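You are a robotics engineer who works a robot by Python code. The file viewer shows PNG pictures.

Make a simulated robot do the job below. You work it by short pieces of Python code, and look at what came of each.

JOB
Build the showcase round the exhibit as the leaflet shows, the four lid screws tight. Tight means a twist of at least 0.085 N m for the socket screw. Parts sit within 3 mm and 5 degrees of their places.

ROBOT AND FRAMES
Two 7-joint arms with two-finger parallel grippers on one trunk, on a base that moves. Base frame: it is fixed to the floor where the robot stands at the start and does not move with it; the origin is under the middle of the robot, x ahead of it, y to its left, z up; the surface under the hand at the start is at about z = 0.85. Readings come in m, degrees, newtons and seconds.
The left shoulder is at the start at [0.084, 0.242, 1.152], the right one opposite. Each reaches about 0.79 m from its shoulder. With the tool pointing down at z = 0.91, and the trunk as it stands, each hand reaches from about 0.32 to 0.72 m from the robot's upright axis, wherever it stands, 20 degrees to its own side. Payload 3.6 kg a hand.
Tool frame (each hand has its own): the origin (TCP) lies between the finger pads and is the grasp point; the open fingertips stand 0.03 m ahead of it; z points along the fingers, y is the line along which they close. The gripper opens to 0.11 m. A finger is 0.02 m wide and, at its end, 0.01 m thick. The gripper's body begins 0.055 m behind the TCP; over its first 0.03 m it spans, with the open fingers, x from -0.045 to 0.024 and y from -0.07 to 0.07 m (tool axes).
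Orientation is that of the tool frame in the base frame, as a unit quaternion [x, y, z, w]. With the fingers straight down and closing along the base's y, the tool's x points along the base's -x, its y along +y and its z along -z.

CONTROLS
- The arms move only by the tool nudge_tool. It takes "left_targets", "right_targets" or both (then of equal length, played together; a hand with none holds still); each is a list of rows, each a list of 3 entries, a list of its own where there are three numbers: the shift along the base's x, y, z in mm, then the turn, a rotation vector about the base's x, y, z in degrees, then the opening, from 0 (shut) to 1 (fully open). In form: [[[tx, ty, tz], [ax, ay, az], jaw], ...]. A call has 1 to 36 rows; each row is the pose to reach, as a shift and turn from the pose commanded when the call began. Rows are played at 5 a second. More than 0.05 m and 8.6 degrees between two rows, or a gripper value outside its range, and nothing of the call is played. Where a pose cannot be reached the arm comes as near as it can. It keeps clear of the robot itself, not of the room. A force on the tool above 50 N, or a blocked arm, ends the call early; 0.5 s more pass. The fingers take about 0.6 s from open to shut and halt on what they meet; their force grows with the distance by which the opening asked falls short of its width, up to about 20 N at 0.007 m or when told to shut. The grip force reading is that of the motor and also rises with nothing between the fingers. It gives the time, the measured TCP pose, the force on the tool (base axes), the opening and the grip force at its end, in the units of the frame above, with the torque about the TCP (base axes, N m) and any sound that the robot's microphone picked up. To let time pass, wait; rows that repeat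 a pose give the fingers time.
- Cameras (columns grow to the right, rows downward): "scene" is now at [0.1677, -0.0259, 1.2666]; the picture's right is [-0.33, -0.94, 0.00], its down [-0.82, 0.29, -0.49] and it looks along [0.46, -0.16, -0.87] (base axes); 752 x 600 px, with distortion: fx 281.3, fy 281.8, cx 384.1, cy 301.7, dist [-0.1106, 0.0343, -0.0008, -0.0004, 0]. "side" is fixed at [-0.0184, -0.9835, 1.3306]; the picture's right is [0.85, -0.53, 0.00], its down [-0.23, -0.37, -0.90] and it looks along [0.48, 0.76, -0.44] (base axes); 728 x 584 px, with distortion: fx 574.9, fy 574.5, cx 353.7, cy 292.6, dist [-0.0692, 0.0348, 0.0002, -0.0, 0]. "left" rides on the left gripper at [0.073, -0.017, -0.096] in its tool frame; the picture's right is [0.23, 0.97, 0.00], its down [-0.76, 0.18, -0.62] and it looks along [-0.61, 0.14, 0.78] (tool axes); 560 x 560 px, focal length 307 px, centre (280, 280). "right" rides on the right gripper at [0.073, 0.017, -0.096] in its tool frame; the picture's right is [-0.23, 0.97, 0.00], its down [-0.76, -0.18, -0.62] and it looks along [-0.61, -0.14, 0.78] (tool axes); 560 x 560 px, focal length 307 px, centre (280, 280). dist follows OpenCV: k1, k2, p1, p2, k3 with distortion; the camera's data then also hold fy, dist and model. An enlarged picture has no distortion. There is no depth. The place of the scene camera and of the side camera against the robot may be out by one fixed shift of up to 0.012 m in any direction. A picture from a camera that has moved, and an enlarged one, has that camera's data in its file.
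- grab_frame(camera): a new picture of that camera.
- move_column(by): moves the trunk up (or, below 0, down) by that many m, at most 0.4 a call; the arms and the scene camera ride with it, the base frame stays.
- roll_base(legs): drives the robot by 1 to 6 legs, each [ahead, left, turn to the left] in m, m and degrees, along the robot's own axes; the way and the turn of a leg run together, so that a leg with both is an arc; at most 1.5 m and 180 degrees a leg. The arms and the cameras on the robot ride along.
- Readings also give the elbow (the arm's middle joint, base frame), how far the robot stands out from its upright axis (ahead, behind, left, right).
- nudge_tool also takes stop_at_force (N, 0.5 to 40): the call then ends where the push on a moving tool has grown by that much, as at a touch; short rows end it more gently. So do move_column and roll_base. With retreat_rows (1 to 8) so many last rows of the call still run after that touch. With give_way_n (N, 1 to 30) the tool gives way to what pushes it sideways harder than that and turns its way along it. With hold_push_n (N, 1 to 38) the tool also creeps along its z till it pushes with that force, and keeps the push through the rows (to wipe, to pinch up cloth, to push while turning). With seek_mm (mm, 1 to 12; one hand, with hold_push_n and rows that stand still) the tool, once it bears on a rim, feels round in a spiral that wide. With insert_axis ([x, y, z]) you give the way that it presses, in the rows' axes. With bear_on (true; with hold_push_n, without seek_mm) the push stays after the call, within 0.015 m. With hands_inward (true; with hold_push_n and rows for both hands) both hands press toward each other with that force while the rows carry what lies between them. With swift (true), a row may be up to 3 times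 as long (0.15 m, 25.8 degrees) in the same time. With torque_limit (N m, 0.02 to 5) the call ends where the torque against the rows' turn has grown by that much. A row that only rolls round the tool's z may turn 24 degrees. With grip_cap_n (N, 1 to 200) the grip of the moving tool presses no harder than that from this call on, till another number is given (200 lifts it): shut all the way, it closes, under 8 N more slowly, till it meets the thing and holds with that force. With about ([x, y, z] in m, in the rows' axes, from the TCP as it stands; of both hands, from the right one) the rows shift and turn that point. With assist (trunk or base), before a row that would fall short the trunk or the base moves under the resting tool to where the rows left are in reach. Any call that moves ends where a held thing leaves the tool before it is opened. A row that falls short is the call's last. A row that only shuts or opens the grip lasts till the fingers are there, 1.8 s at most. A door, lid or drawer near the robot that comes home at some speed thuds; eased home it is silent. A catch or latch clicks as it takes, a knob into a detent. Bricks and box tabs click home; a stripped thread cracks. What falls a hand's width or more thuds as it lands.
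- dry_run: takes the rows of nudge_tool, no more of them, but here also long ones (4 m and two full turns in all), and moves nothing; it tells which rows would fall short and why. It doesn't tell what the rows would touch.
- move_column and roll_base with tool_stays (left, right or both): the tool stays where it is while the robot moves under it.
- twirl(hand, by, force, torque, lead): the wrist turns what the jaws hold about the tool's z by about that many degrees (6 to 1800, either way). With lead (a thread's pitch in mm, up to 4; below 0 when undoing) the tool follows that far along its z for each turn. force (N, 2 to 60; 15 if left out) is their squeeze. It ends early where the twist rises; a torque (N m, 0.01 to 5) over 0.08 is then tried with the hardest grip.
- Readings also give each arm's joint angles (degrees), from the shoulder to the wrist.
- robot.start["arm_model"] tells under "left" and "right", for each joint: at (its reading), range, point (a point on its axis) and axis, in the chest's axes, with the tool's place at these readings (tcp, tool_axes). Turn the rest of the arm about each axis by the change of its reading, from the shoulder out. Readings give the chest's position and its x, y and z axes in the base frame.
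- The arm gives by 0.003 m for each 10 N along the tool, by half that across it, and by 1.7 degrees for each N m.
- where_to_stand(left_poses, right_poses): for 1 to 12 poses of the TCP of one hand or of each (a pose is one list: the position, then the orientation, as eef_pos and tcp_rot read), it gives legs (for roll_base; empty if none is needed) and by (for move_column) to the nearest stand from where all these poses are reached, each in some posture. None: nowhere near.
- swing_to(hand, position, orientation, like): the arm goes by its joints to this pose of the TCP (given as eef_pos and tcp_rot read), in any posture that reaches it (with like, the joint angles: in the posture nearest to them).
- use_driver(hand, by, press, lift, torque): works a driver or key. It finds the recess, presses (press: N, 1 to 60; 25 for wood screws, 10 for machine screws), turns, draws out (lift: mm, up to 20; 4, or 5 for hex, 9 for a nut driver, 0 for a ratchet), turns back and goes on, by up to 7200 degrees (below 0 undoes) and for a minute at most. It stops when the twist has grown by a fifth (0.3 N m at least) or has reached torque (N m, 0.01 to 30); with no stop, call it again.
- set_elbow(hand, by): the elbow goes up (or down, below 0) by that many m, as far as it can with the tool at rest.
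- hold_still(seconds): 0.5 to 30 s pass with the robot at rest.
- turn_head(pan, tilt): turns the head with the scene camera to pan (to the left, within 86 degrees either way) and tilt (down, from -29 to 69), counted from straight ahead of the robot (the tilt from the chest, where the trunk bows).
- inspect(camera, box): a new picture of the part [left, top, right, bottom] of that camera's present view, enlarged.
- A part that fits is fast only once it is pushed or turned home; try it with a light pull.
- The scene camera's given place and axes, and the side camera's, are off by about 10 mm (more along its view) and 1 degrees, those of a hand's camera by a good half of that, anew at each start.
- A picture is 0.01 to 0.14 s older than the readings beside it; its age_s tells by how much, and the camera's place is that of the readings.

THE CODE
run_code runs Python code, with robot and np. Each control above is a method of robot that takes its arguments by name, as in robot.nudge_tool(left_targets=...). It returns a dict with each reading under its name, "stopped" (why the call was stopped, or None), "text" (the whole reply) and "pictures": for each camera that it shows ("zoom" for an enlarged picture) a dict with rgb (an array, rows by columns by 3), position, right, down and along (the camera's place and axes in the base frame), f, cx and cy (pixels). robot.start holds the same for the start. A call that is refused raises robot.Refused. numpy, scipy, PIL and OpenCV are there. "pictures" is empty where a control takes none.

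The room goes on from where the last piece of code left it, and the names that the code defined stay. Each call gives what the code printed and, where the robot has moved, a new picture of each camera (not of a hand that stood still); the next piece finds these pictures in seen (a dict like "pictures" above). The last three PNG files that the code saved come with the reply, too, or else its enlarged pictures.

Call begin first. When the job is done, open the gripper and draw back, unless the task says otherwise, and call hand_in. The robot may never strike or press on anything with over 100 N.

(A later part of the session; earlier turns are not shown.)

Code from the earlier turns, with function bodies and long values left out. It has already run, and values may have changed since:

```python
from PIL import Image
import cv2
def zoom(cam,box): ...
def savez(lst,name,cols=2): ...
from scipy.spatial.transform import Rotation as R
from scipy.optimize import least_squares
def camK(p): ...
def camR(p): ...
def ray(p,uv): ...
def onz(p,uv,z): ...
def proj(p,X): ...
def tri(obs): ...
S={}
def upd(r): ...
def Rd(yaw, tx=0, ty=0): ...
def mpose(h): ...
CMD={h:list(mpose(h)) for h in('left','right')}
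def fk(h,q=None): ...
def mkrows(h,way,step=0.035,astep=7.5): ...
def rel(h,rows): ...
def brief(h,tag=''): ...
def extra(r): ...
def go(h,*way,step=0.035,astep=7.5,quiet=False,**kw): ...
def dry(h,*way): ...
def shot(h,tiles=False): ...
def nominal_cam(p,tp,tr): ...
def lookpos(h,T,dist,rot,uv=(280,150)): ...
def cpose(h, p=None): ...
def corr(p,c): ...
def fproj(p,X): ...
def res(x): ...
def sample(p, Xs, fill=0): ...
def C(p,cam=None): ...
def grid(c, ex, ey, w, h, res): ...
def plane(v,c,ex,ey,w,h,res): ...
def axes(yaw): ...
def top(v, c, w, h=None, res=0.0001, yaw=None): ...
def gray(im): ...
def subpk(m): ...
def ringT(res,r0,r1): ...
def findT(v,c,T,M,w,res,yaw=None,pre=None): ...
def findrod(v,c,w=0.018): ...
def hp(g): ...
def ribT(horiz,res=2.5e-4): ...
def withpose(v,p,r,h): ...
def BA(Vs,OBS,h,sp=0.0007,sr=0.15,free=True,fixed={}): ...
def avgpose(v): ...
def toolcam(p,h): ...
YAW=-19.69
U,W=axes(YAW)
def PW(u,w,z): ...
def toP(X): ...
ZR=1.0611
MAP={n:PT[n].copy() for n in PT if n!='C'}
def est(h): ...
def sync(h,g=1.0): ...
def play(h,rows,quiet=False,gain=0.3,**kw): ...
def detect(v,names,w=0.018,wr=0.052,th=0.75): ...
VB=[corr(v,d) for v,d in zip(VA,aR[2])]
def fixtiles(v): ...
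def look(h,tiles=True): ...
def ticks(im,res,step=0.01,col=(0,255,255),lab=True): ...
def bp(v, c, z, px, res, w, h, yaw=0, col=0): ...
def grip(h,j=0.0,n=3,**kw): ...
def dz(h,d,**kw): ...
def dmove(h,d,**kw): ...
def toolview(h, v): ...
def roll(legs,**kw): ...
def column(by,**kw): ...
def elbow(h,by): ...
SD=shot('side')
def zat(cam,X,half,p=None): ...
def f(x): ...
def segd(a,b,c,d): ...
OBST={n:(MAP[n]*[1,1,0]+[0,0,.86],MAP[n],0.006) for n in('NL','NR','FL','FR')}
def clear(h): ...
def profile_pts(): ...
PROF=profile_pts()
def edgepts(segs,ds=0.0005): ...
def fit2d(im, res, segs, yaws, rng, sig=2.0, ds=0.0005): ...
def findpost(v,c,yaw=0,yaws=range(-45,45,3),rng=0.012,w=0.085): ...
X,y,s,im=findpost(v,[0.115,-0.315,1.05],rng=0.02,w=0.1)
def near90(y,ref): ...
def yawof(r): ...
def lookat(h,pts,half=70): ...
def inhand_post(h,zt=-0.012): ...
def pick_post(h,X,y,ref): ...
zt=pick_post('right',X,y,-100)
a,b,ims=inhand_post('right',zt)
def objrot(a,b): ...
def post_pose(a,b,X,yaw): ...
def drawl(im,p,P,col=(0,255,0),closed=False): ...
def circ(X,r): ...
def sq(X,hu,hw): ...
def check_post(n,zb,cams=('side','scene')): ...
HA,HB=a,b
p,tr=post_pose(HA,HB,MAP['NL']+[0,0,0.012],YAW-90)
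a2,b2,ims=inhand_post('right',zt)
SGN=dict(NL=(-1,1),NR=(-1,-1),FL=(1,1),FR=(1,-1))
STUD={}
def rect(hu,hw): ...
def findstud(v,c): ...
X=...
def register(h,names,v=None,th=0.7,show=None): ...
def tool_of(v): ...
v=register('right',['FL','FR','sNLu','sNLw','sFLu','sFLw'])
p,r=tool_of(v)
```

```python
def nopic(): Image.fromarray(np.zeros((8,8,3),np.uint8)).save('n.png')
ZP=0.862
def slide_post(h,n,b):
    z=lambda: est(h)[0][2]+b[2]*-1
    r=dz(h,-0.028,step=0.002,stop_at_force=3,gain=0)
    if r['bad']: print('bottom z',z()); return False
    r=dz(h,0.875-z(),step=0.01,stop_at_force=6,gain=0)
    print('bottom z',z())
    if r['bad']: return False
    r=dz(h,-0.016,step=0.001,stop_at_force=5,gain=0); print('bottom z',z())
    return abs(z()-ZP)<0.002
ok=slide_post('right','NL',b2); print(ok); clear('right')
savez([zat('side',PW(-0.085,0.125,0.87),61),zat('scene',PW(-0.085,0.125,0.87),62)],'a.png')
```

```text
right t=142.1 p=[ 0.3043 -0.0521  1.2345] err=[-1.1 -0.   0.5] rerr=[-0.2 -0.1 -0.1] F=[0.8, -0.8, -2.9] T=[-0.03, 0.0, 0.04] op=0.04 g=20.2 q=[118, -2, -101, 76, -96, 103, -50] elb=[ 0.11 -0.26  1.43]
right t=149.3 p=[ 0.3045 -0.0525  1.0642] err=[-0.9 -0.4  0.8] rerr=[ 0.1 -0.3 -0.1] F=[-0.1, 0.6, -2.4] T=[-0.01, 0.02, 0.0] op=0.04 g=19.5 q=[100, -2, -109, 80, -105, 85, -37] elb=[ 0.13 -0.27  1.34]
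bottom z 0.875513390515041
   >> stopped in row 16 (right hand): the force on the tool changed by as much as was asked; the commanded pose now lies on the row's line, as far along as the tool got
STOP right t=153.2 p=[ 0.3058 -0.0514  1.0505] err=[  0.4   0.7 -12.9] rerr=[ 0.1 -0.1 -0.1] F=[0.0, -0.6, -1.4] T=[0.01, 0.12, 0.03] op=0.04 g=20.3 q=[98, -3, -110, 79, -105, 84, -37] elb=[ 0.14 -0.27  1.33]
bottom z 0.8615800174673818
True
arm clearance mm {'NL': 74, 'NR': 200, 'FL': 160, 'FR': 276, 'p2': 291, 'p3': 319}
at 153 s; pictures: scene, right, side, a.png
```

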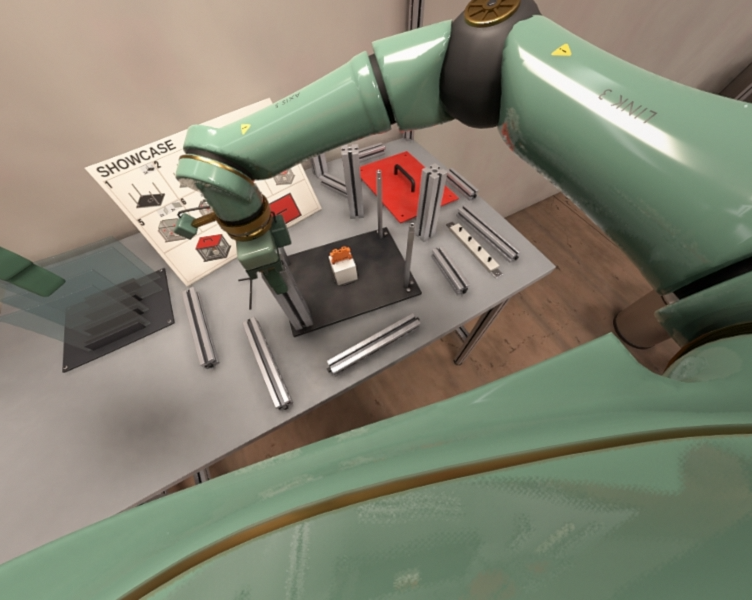

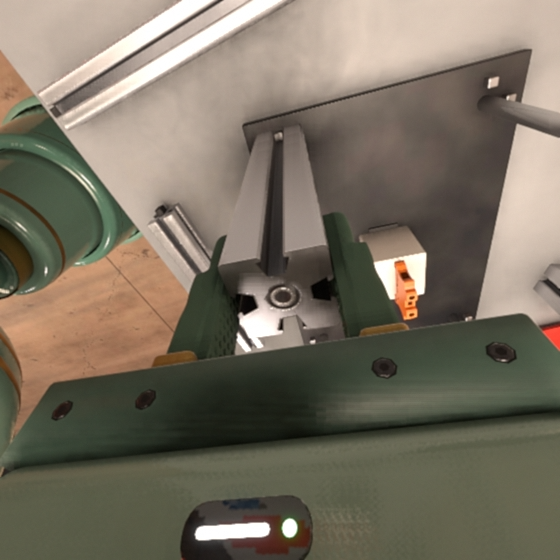

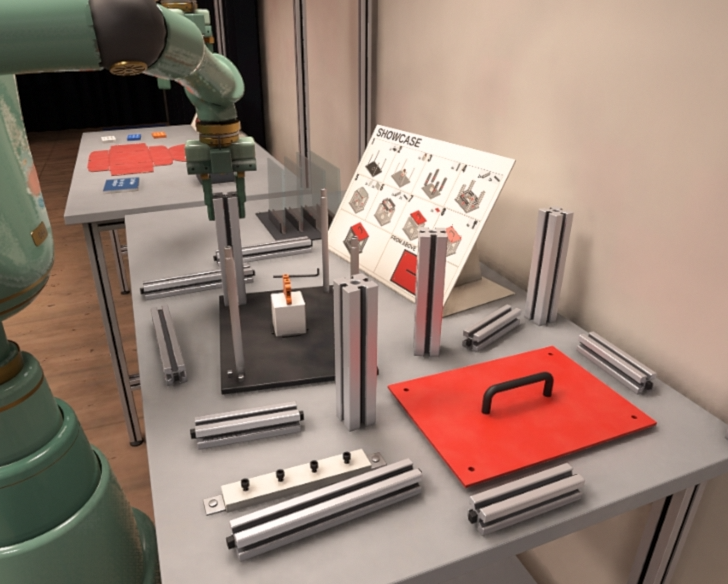

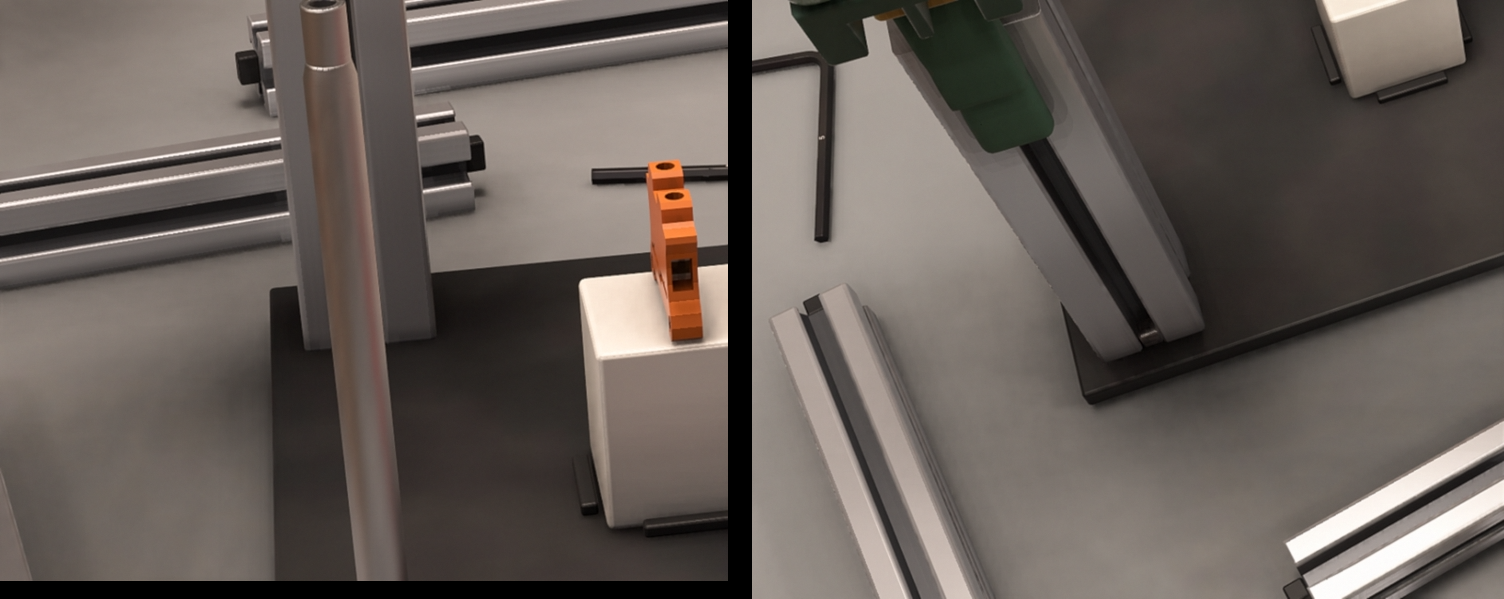

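```python
ZT=1.062
POST={}
def post_state(v,n):
    X,y,s,im=findpost(v,MAP[n]*[1,1,0]+[0,0,ZT],YAW,[-4,-2,0,2,4],0.003,0.06)
    Xr,sr,_=findrod(v,MAP[n],0.016)
    d=(toP(X)-toP(Xr))*1000
    print(n,'post vs map',((toP(X)-toP(MAP[n]))*1000)[:2].round(2),'post vs rod',d[:2].round(2),'yaw',round(y-YAW,2),'scores',round(s,2),round(float(sr),2))
    POST[n]=(d[:2]/1000,y-YAW); return im
def release_post(h,n):
    grip(h,0.55,quiet=True); dz(h,0.07,step=0.015)
    v=lookat(h,[MAP[n]],60); OBST[n]=(OBST[n][0],OBST[n][1],0.028); return post_state(v,n)
im=release_post('right','NL')
go('right',([0.305,-0.053,1.17],),([0.30,-0.42,1.17],Rd(-100)),step=0.03)
v=lookat('right',[[0.315,-0.45,1.05]]); X,y,s,im2=findpost(v,[0.315,-0.45,1.05],rng=0.02,w=0.1); print(X,y,s)
savez([im,im2],'a.png')
```

```text
right t=155.5 p=[ 0.305  -0.0519  1.1202] err=[-1.1 -0.7 -0.1] rerr=[-0. -0. -0.] F=[-0.8, -0.1, 0.6] T=[-0.03, 0.03, 0.0] op=0.061 g=0.0 q=[106, -1, -106, 81, -101, 90, -40] elb=[ 0.13 -0.27  1.37]
NL post vs map [0.75 0.11] post vs rod [0.99 0.72] yaw -0.07 scores 0.52 0.49
right t=159.1 p=[ 0.2994 -0.421   1.17  ] err=[-0.6 -1.   0. ] rerr=[-0.  -0.3 -0.1] F=[-0.5, 0.3, 1.2] T=[-0.02, 0.0, 0.01] op=0.061 g=0.0 q=[114, 35, -118, 70, -98, 97, -102] elb=[ 0.01 -0.43  1.39]
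[ 0.3158 -0.4502  1.05  ] -4.340935323200755 0.6100633486053464
at 159 s; pictures: scene, right, side, a.png
```

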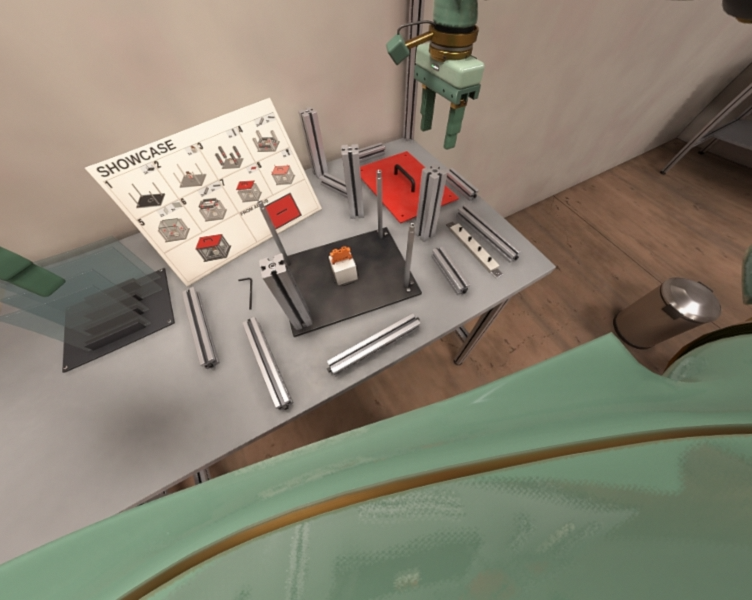

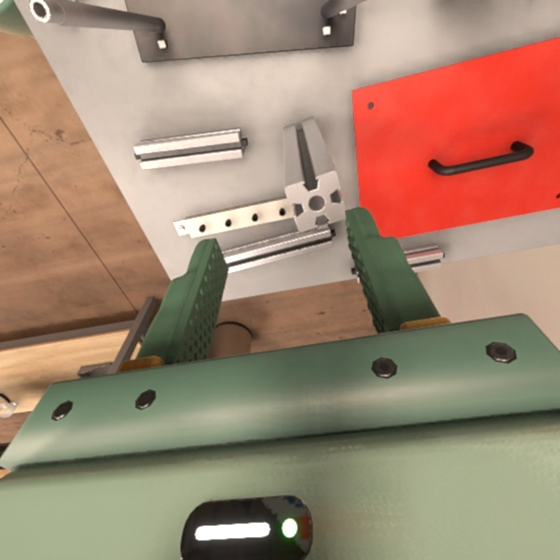

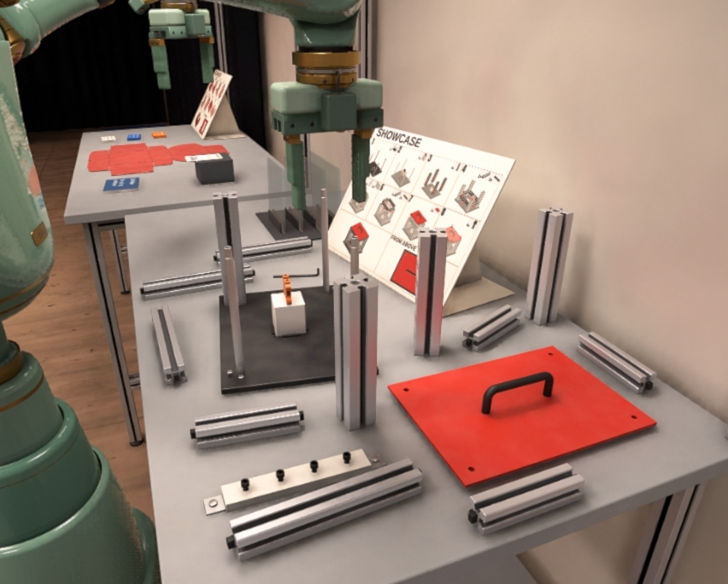

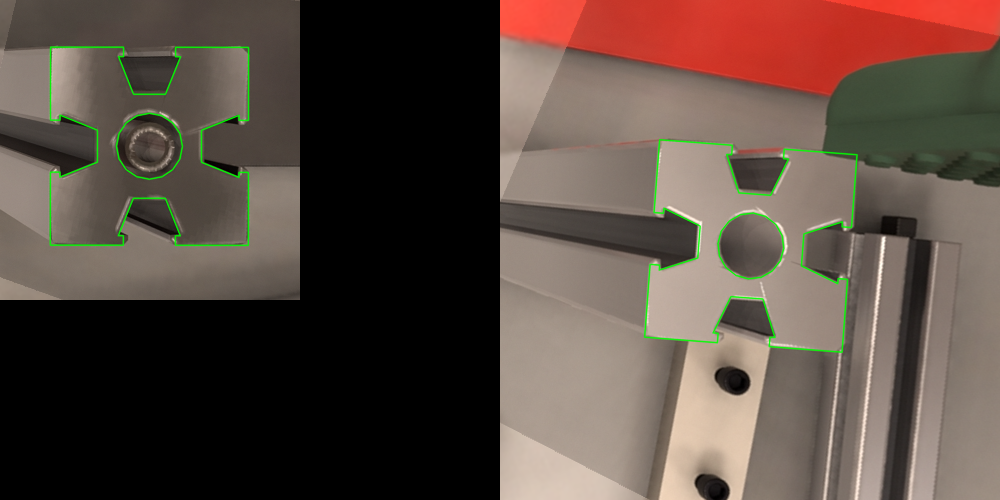

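```python
def hover_post(h,n,zt,yaw,feats):
    a,b,ims=inhand_post(h,zt); 
    if abs(b[1]-a[1])>0.0005: b[1]=a[1]+0.0002
    r=go(h,(CMD[h][0]*[1,1,0]+[0,0,1.285],),step=0.025)
    if r['bad']: return
    r=go(h,post_pose(a,b,MAP[n]+[0,0,0.035],yaw),step=0.025)
    if r['bad']: return
    go(h,post_pose(a,b,MAP[n]+[0,0,0.012],yaw),step=0.01); dz(h,0,quiet=True)
    a,b,ims=inhand_post(h,zt)
    if abs(b[1]-a[1])>0.0005: b[1]=a[1]+0.0002
    v=register(h,feats); p,r=tool_of(v); e=(toP(p+r.apply(b))-toP(MAP[n]))
    print('top',((toP(p+r.apply(a))-toP(MAP[n]))*1000).round(2),'bottom',(e*1000).round(2),'yaw',round((yawof(r)-yaw+180)%360-180,2))
    savez(check_post(n,ZR+e[2])+ims,'a.png')
    return a,b,e
del OBST['p2']
zt=pick_post('right',X,y,-100)
a,b,e=hover_post('right','NR',zt,YAW-90,['FR','sNRu','sNRw','sFRu','sFRw'])
```

```text
right t=160.2 p=[ 0.3147 -0.4503  1.1105] err=[-1.1 -0.1  0.5] rerr=[0.1 0.2 0. ] F=[0.9, -0.3, 0.2] T=[0.01, 0.0, -0.01] op=0.0661 g=0.0 q=[105, 32, -118, 59, -97, 92, -113] elb=[ 0.03 -0.43  1.35]
[ 0.3153 -0.4497  1.05  ] -4.5670354423383515 0.6080820393606224
right t=163.3 p=[ 0.3159 -0.4495  1.0382] err=[0.4 0.4 0.2] rerr=[0.1 0.1 0.2] F=[0.4, 0.0, 1.1] T=[-0.01, 0.01, 0.01] op=0.0661 g=0.1 q=[96, 30, -117, 56, -97, 84, -110] elb=[ 0.04 -0.42  1.31]
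right t=164.2 p=[ 0.3157 -0.4497  1.0385] err=[0.1 0.1 0.5] rerr=[-0.  -0.1 -0. ] F=[-0.2, 0.4, -0.2] T=[0.03, 0.02, -0.03] op=0.0401 g=19.6 q=[97, 31, -117, 56, -97, 84, -110] elb=[ 0.04 -0.43  1.31]
top at tool z -0.011727446311446954
right t=165.1 p=[ 0.3151 -0.448   1.0507] err=[-0.5  1.8  0.7] rerr=[-0.1 -0.2  0.1] F=[0.5, 0.2, -3.2] T=[-0.02, 0.04, 0.01] op=0.0401 g=19.9 q=[98, 31, -117, 57, -98, 85, -110] elb=[ 0.04 -0.43  1.32]
in hand: top x,y -1.03 -0.31 turn 0.03 | bottom x,y -0.88 -0.43 -0.0
right t=167.6 p=[ 0.3149 -0.4493  1.2853] err=[-0.6  0.5  0.3] rerr=[-0.1 -0.2  0.1] F=[-0.7, -0.2, -2.8] T=[0.0, 0.03, -0.02] op=0.0401 g=20.1 q=[122, 25, -122, 46, -97, 116, -131] elb=[ 0.03 -0.39  1.44]
right t=169.6 p=[ 0.2206 -0.2877  1.2837] err=[-0.8 -0.1 -0.7] rerr=[-0.2  0.2 -0.1] F=[0.7, 0.5, -3.4] T=[0.01, 0.01, 0.01] op=0.0401 g=20.2 q=[130, 37, -110, 98, -96, 110, -71] elb=[-0.03 -0.42  1.46]
right t=170.6 p=[ 0.2208 -0.2884  1.2613] err=[-0.6 -0.8 -0.1] rerr=[ 0.1  0.  -0.3] F=[0.4, 0.5, -3.3] T=[0.0, 0.02, -0.01] op=0.0401 g=20.2 q=[128, 38, -110, 101, -97, 106, -69] elb=[-0.03 -0.43  1.45]
in hand: top x,y -1.35 -0.24 turn -0.2 | bottom x,y -0.91 -0.38 -0.34
reg ['FR', 'sNRu', 'sFRu', 'sFRw'] [-0.03 -0.04 -0.14 -0.01  0.09  0.42  0.06 -0.06] shift [-0.  -0.2 -0.9] [0.01 0.04 0.09]
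top [ -0.04  -0.7  212.69] bottom [-0.09 -0.5  12.69] yaw -0.29
at 171 s; pictures: scene, right, side, a.png
```

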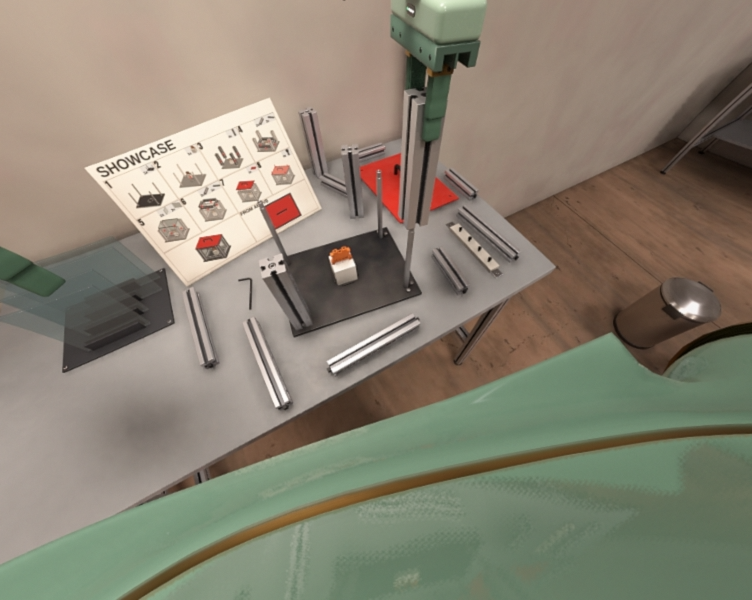

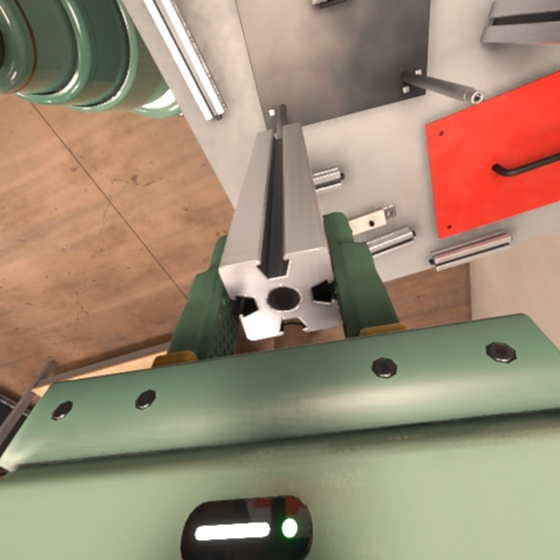

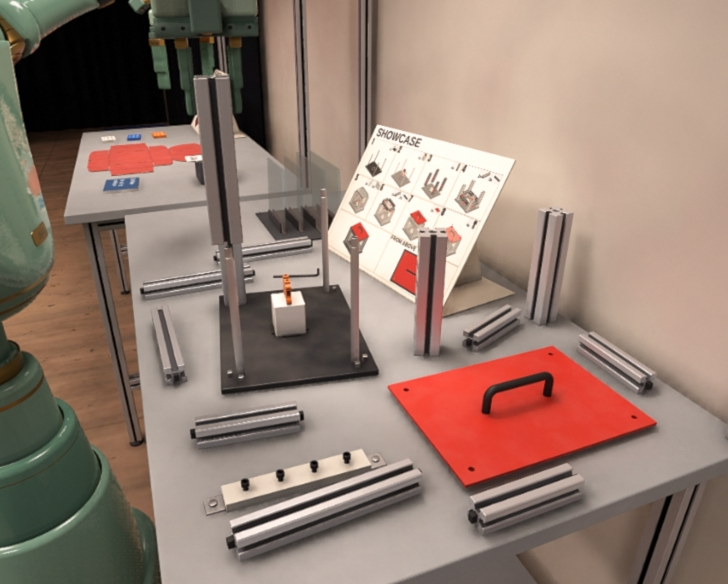

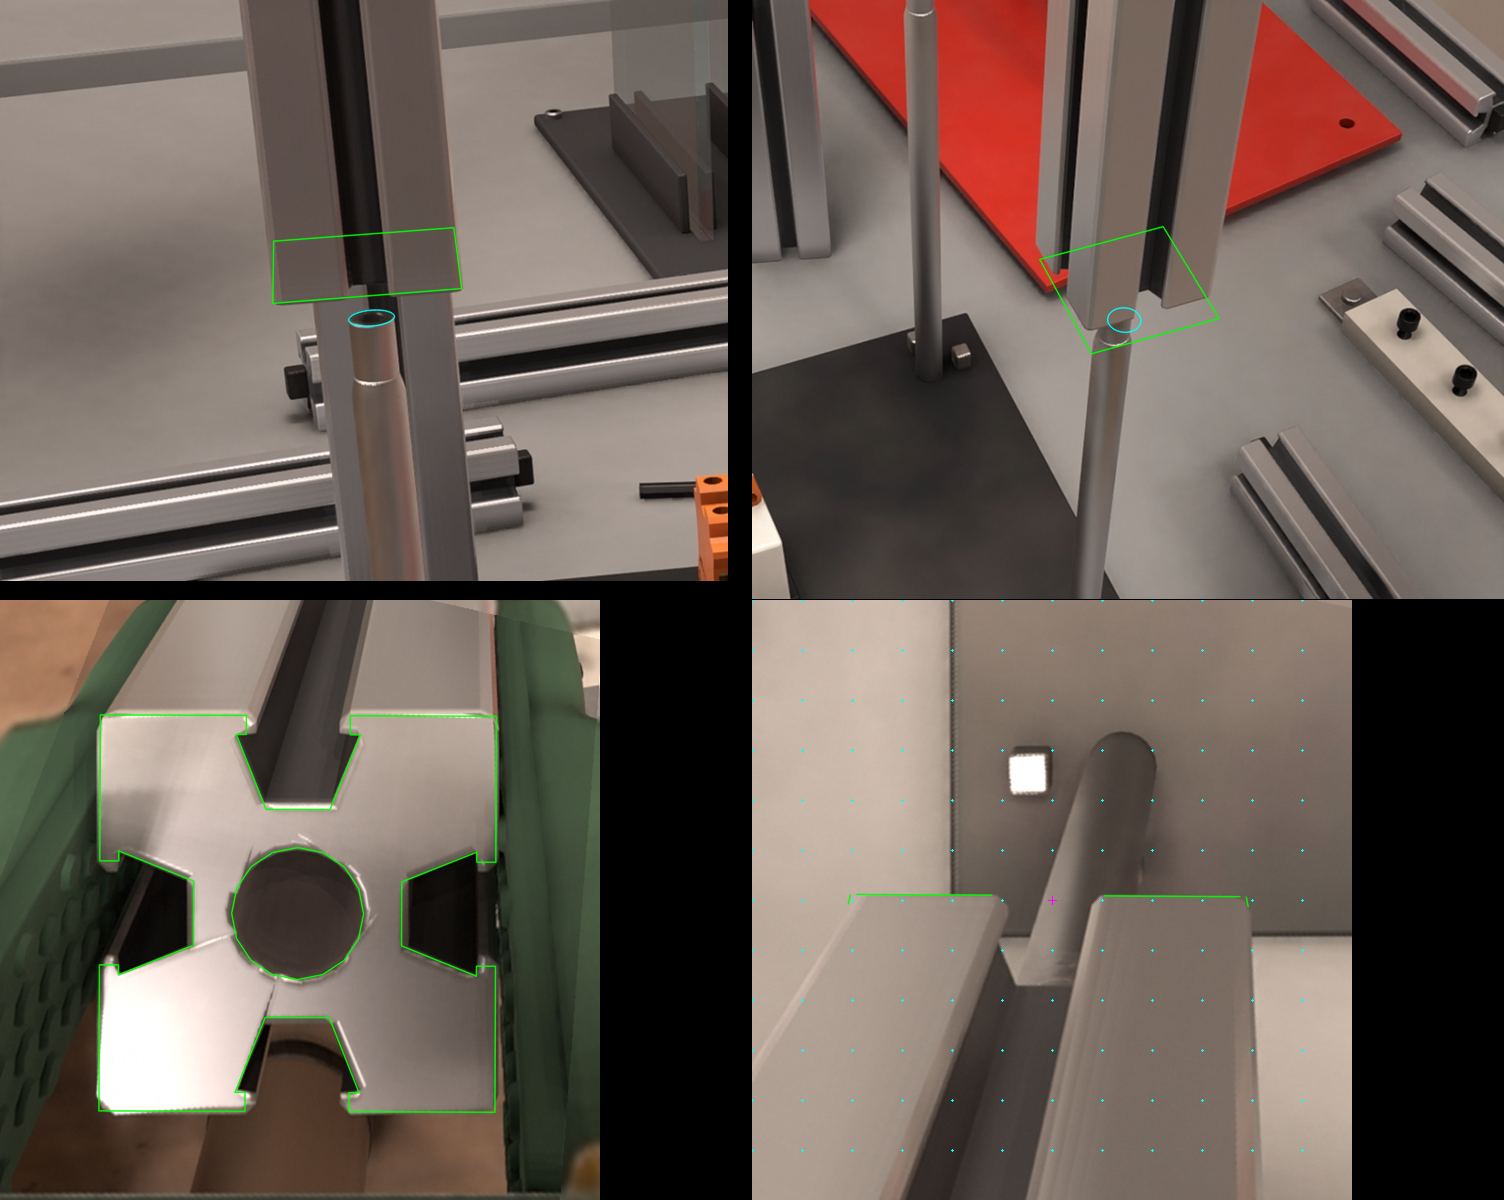

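```python
ok=slide_post('right','NR',b); print(ok)
ims=[zat('side',PW(-0.085,-0.125,0.88),61)['rgb']]
if ok: ims.append(release_post('right','NR'))
savez(ims,'a.png')
```

```text
right t=174.0 p=[ 0.2207 -0.2881  1.2334] err=[-0.4 -0.1 -0. ] rerr=[ 0.  -0.  -0.1] F=[0.2, 0.1, -2.1] T=[-0.03, 0.0, -0.01] op=0.0401 g=20.1 q=[124, 39, -110, 103, -99, 103, -66] elb=[-0.03 -0.44  1.44]
right t=181.2 p=[ 0.2212 -0.2868  1.0632] err=[ 0.1  1.2 -0.5] rerr=[-0.2 -0.1  0. ] F=[0.3, 4.1, -1.5] T=[0.09, -0.03, -0.01] op=0.0401 g=20.2 q=[106, 39, -116, 106, -110, 83, -51] elb=[ 0.   -0.45  1.35]
bottom z 0.8753233787680834
   >> stopped in row 16 (right hand): the force on the tool changed by as much as was asked; the commanded pose now lies on the row's line, as far along as the tool got
STOP right t=185.2 p=[ 0.2205 -0.2875  1.0514] err=[ -0.6   0.5 -12.3] rerr=[-0.3  0.2 -0.1] F=[-0.5, 0.0, -1.3] T=[0.07, 0.09, -0.01] op=0.0401 g=20.3 q=[104, 38, -117, 106, -111, 82, -50] elb=[ 0.01 -0.45  1.34]
bottom z 0.8631411052533433
True
right t=187.5 p=[ 0.2212 -0.2885  1.1207] err=[ 0.1 -0.5 -0.7] rerr=[-0.  -0.1  0. ] F=[0.6, -0.6, -0.2] T=[0.0, 0.0, 0.03] op=0.0607 g=0.1 q=[112, 40, -114, 107, -106, 89, -55] elb=[-0.01 -0.45  1.38]
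NR post vs map [ 0.19 -0.43] post vs rod [ 0.35 -0.1 ] yaw -0.26 scores 0.72 0.79
at 188 s; pictures: scene, right, side, a.png
```

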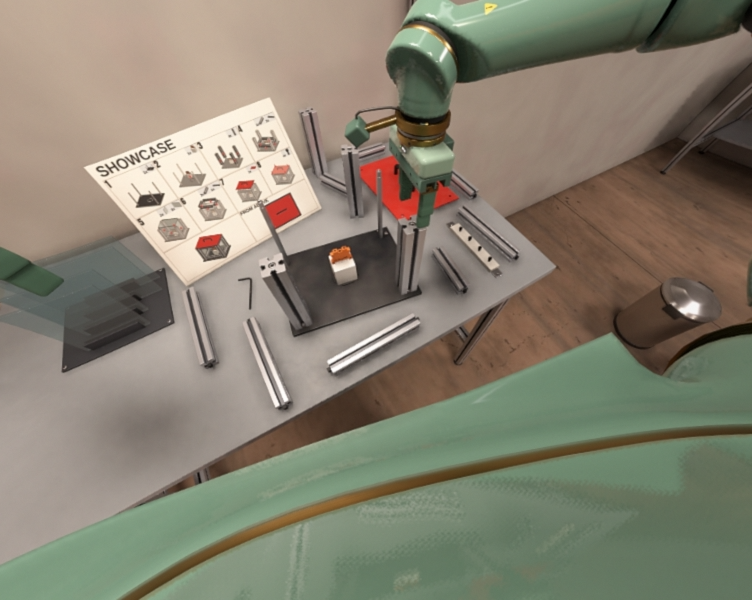

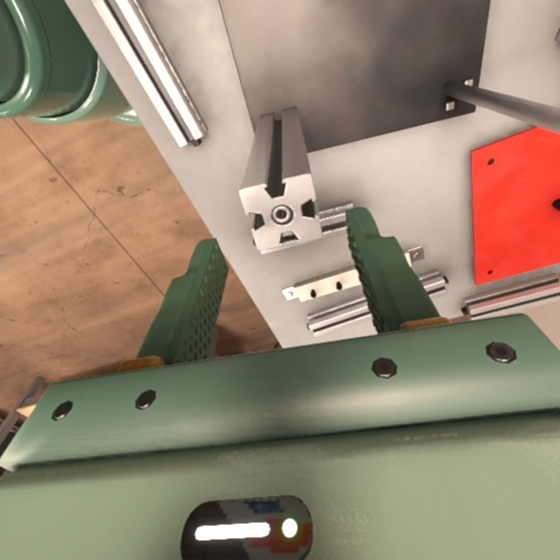

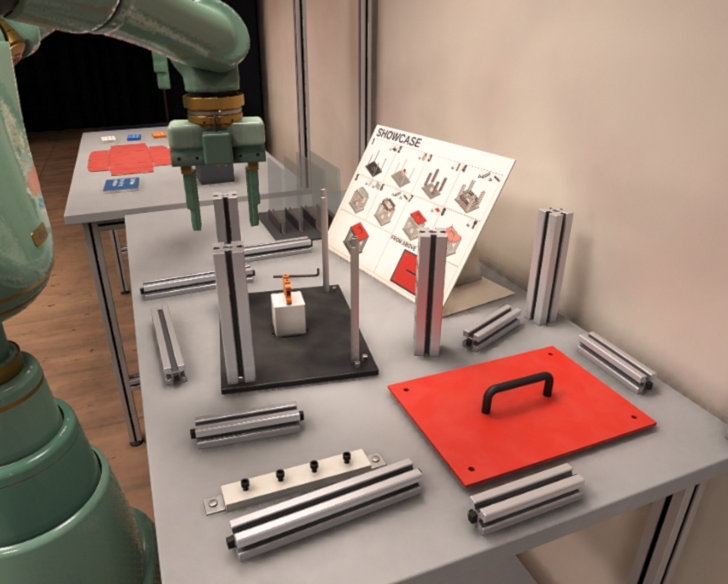

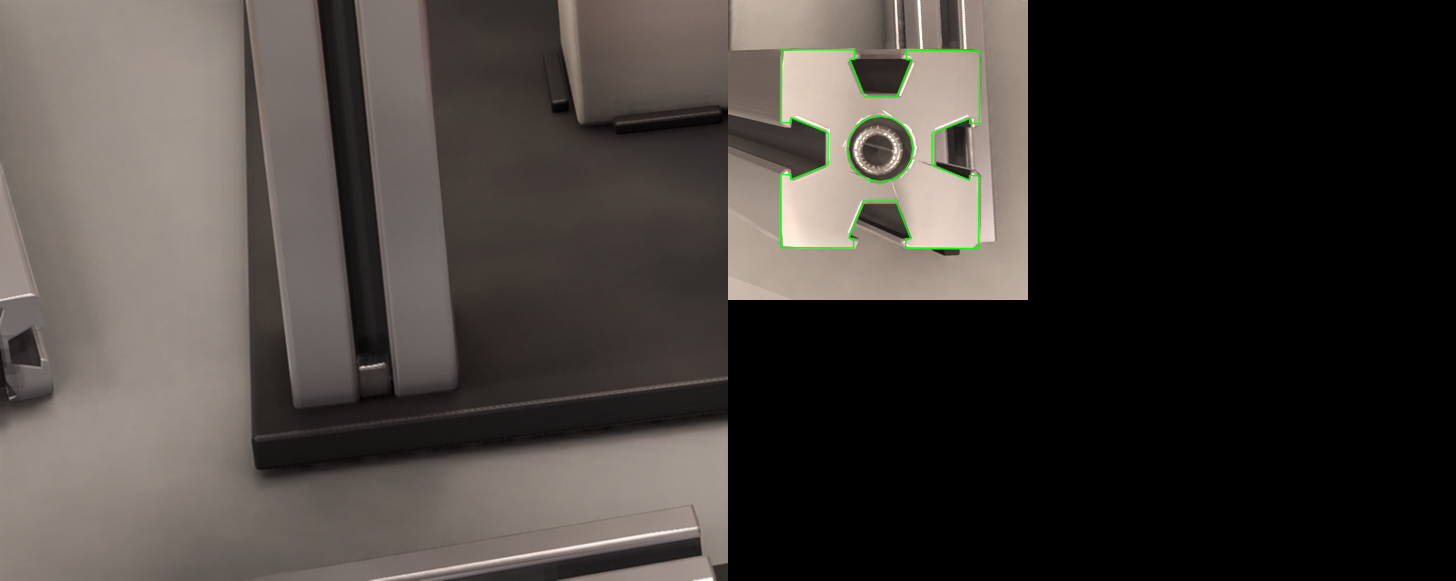

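```python
def drive(x=None,y=None,hd=None,first='turn',**kw):
    bx,by,bh=S['robot x, y, heading']; x=bx if x is None else x; y=by if y is None else y; hd=bh if hd is None else hd
    a=np.radians(hd if first=='turn' else bh); d=np.array([x-bx,y-by]); tl=[float(d@[np.cos(a),np.sin(a)]),float(d@[-np.sin(a),np.cos(a)]),0]
    legs=[[0,0,float(hd-bh)],tl] if first=='turn' else [tl,[0,0,float(hd-bh)]]
    legs=[l for l in legs if abs(l[0])+abs(l[1])>0.004 or abs(l[2])>0.5]
    return roll(legs,**kw)
print('post4',onz(C(SD),(555,210),1.05))
go('right',(CMD['right'][0]*[1,1,0]+[0,0,1.2],Rd(-130)))
drive(-0.06,-0.08,10)
brief('right')
del OBST['p3']
zt=pick_post('right',np.array([.5055,-.3606,1.05]),-35.15,-110)
a,b,e=hover_post('right','FR',zt,YAW-90,['NR','sFRu','sFRw','sNRu'])
```

```text
post4 [ 0.7419 -0.3864  1.05  ]
right t=188.7 p=[ 0.2198 -0.2888  1.1998] err=[-1.4 -0.6 -0.2] rerr=[ 0.1 -0.3  0.6] F=[0.0, 0.2, 0.3] T=[0.01, -0.05, 0.01] op=0.0607 g=0.1 q=[120, 40, -110, 106, -102, 99, -42] elb=[-0.02 -0.45  1.42]
base [-0.0572, -0.0837, 10.2] stopped None chest [-0.037, -0.0784, 1.3112]
right t=192.2 p=[ 0.4076 -0.1885  1.199 ] err=[-0.3 -0.4 -0.4] rerr=[-0.1 -0.1  0.1] F=[0.0, 0.4, 0.3] T=[-0.04, 0.01, 0.03] op=0.0607 g=0.0 q=[120, 40, -110, 106, -102, 99, -42] elb=[ 0.28 -0.45  1.42]
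right t=194.6 p=[ 0.5039 -0.3606  1.1088] err=[-1.6  0.  -1.2] rerr=[0.  0.2 0.1] F=[-0.2, 0.2, 0.0] T=[0.01, 0.0, 0.01] op=0.066 g=0.1 q=[110, 54, -117, 85, -106, 93, -45] elb=[ 0.26 -0.51  1.35]
[ 0.5056 -0.3605  1.05  ] -35.04160360773034 0.67946894622219
right t=198.0 p=[ 0.5053 -0.36    1.038 ] err=[-0.3  0.5  0. ] rerr=[ 0.   0.1 -0.1] F=[0.4, -0.2, -0.2] T=[-0.01, 0.0, -0.01] op=0.066 g=0.0 q=[100, 53, -116, 82, -107, 83, -41] elb=[ 0.27 -0.51  1.32]
right t=199.0 p=[ 0.5063 -0.3606  1.0382] err=[0.7 0.1 0.1] rerr=[ 0.   0.1 -0. ] F=[-0.5, 0.0, 0.7] T=[0.0, 0.02, 0.0] op=0.04 g=20.7 q=[100, 52, -116, 82, -107, 84, -41] elb=[ 0.27 -0.51  1.32]
top at tool z -0.01125685738007065
right t=199.9 p=[ 0.5062 -0.3605  1.0491] err=[ 0.6  0.2 -1. ] rerr=[ 0.   0.1 -0. ] F=[0.1, 0.0, -2.5] T=[-0.02, -0.01, -0.02] op=0.04 g=20.0 q=[102, 53, -116, 83, -107, 85, -42] elb=[ 0.27 -0.51  1.33]
in hand: top x,y -0.45 -0.19 turn 0.02 | bottom x,y -0.35 3.49 -0.18
right t=202.5 p=[ 0.5065 -0.359   1.2845] err=[ 0.7  2.  -0.5] rerr=[0.  0.  0.1] F=[-0.5, 0.3, -2.6] T=[-0.01, 0.01, -0.03] op=0.04 g=19.7 q=[130, 48, -119, 76, -106, 117, -62] elb=[ 0.25 -0.49  1.44]
right t=204.1 p=[ 0.3824 -0.3457  1.2849] err=[ 1.3 -0.4  0.1] rerr=[-0.2  0.1 -0.3] F=[-0.4, 0.1, -2.7] T=[0.01, 0.01, 0.0] op=0.04 g=19.9 q=[140, 64, -117, 110, -108, 122, -59] elb=[ 0.19 -0.55  1.42]
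right t=205.0 p=[ 0.3804 -0.345   1.263 ] err=[-0.7  0.3  1.2] rerr=[-0.2  0.1 -0.3] F=[-1.0, -0.4, -2.7] T=[-0.01, -0.01, 0.01] op=0.04 g=20.3 q=[137, 65, -117, 112, -109, 118, -56] elb=[ 0.19 -0.56  1.41]
in hand: top x,y -0.61 -0.27 turn -0.23 | bottom x,y -0.4 -0.2 0.21
reg ['NR', 'sFRu'] [-0.02 -0.01  0.03 -0.  ] shift [ 0.  -0.3 -0.6] [0.07 0.01 0.07]
top [  0.05   0.11 213.1 ] bottom [ 0.24 -0.22 13.1 ] yaw -0.29
at 205 s; pictures: scene, right, left, side, a.png
```

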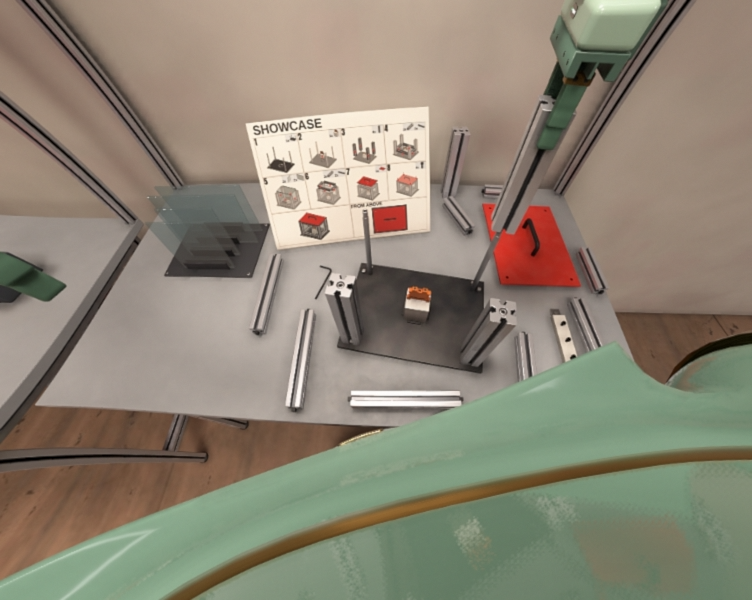

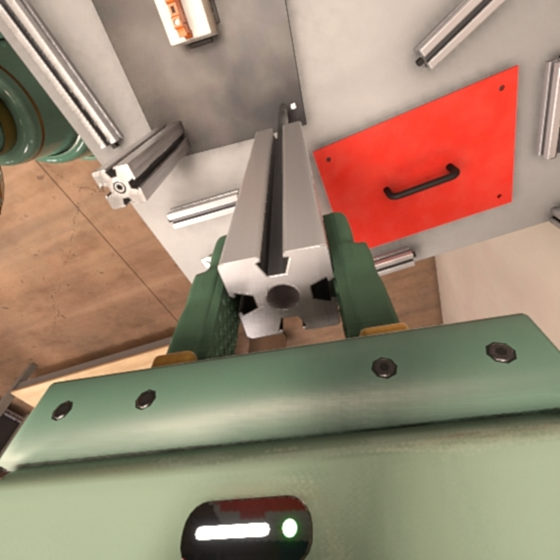

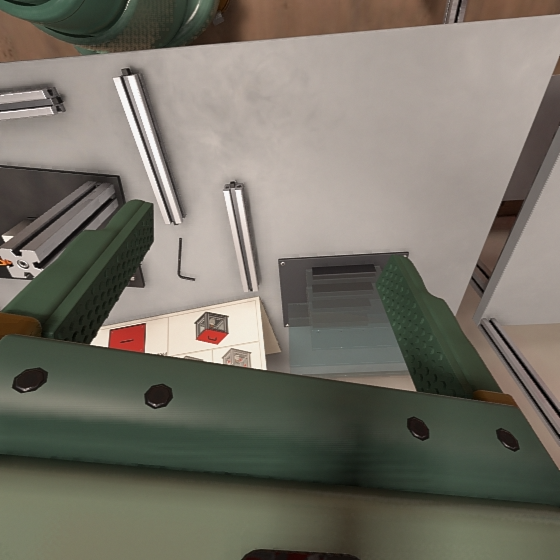

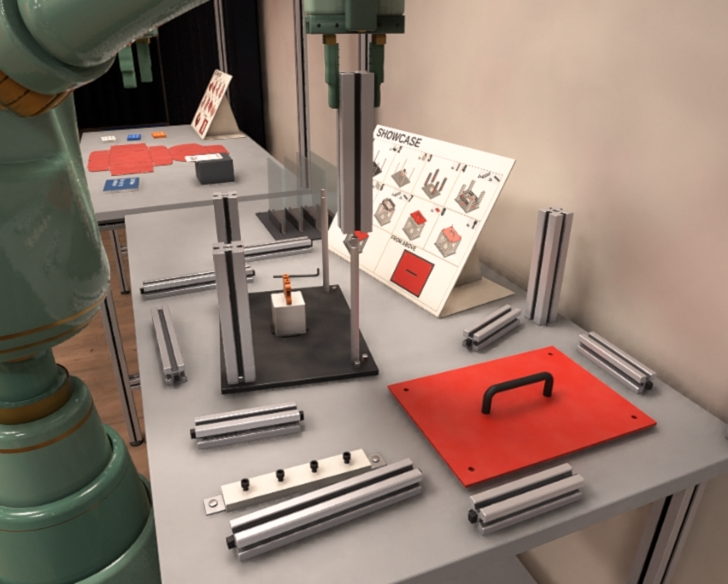

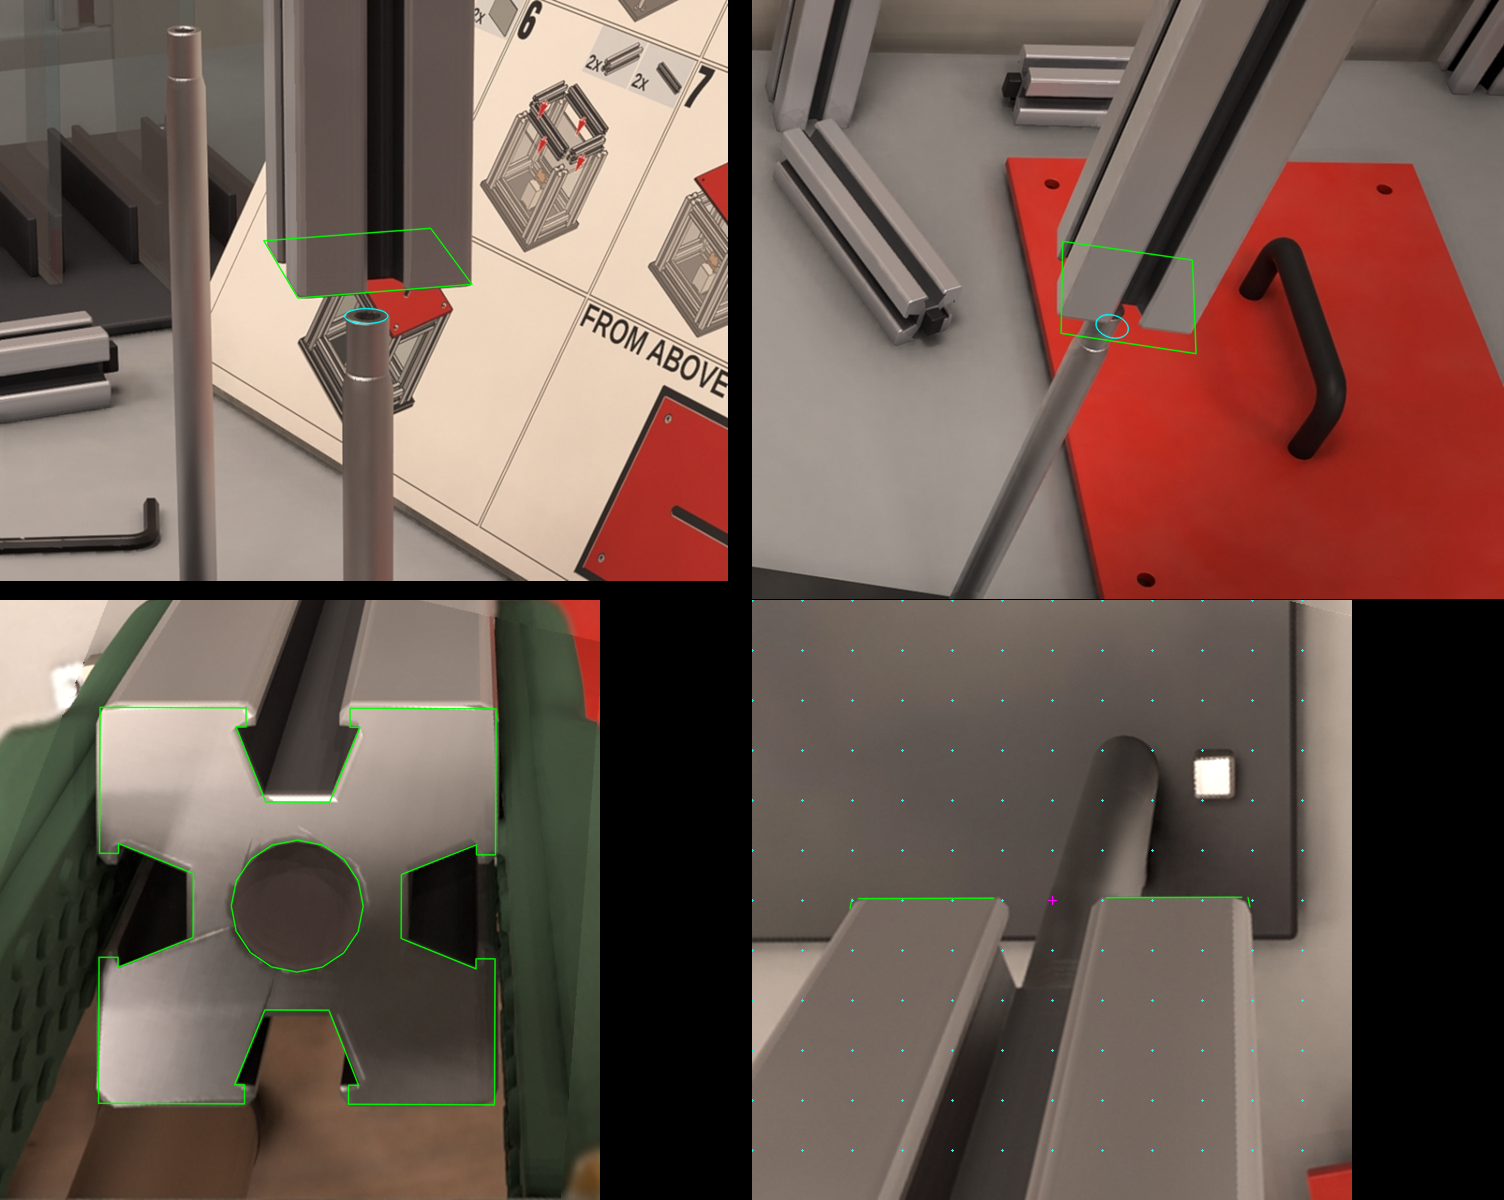

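```python
ok=slide_post('right','FR',b); print(ok)
ims=[zat('side',PW(0.085,-0.125,0.88),61)['rgb']]
if ok:
    ims.append(release_post('right','FR'))
    go('right',([0.42,-0.36,1.22],Rd(-130)))
savez(ims,'a.png')
for p,y in [([0.742,-0.386,1.04],-90),([0.70,-0.57,0.875],-90),([0.62,-0.40,0.875],0),([0.51,-0.56,0.92],0)]:
    print(p,robot.where_to_stand(right_poses=[p+list(Rd(y).as_quat())])['text'])
```

```text
right t=208.3 p=[ 0.3815 -0.3461  1.2339] err=[ 0.5 -0.5 -0.4] rerr=[-0.1  0.  -0.1] F=[0.5, 0.6, -3.2] T=[0.02, 0.02, -0.02] op=0.04 g=20.4 q=[134, 66, -117, 114, -110, 114, -53] elb=[ 0.19 -0.57  1.4 ]
right t=215.6 p=[ 0.3803 -0.3458  1.0649] err=[-0.7 -0.2  0.6] rerr=[-0.1  0.  -0.1] F=[0.1, 0.5, -2.6] T=[0.03, -0.01, -0.01] op=0.04 g=19.8 q=[110, 68, -122, 118, -117, 87, -37] elb=[ 0.21 -0.56  1.34]
bottom z 0.875983118869232
   >> stopped in row 16 (right hand): the force on the tool changed by as much as was asked; the commanded pose now lies on the row's line, as far along as the tool got
STOP right t=219.6 p=[ 0.3816 -0.3452  1.0507] err=[  0.6   0.4 -13.6] rerr=[-0.1  0.  -0.1] F=[-2.4, 1.0, -1.4] T=[0.03, 0.01, 0.01] op=0.04 g=19.4 q=[108, 67, -123, 116, -117, 84, -36] elb=[ 0.22 -0.56  1.34]
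bottom z 0.8622262739239901
True
right t=222.1 p=[ 0.38   -0.3441  1.1219] err=[-1.8  1.2  0.9] rerr=[-0.1  0.   0. ] F=[0.7, 0.5, 0.0] T=[0.05, 0.02, -0.03] op=0.0612 g=0.0 q=[118, 69, -120, 118, -115, 96, -42] elb=[ 0.2  -0.57  1.36]
FR post vs map [-0.41  0.33] post vs rod [0.33 0.21] yaw -0.32 scores 0.72 0.77
right t=223.3 p=[ 0.4201 -0.3578  1.2196] err=[ 0.1  2.2 -0.4] rerr=[ 0.3 -0.5  0.1] F=[0.5, -0.5, 0.3] T=[0.02, 0.01, 0.03] op=0.0612 g=0.1 q=[128, 65, -116, 106, -111, 111, -38] elb=[ 0.21 -0.56  1.4 ]
[0.742, -0.386, 1.04] legs: [[0.075, 0.0, 0.0], [0.0, 0.0, 30.0]]
by: -0.1
[0.7, -0.57, 0.875] legs: [[0.15, -0.9, 0.0], [0.0, 0.0, 60.0]]
by: -0.1
[0.62, -0.4, 0.875] legs: []
by: -0.4
[0.51, -0.56, 0.92] legs: [[0.075, 0.0, 0.0]]
by: -0.1
at 223 s; pictures: scene, right, side, a.png
```

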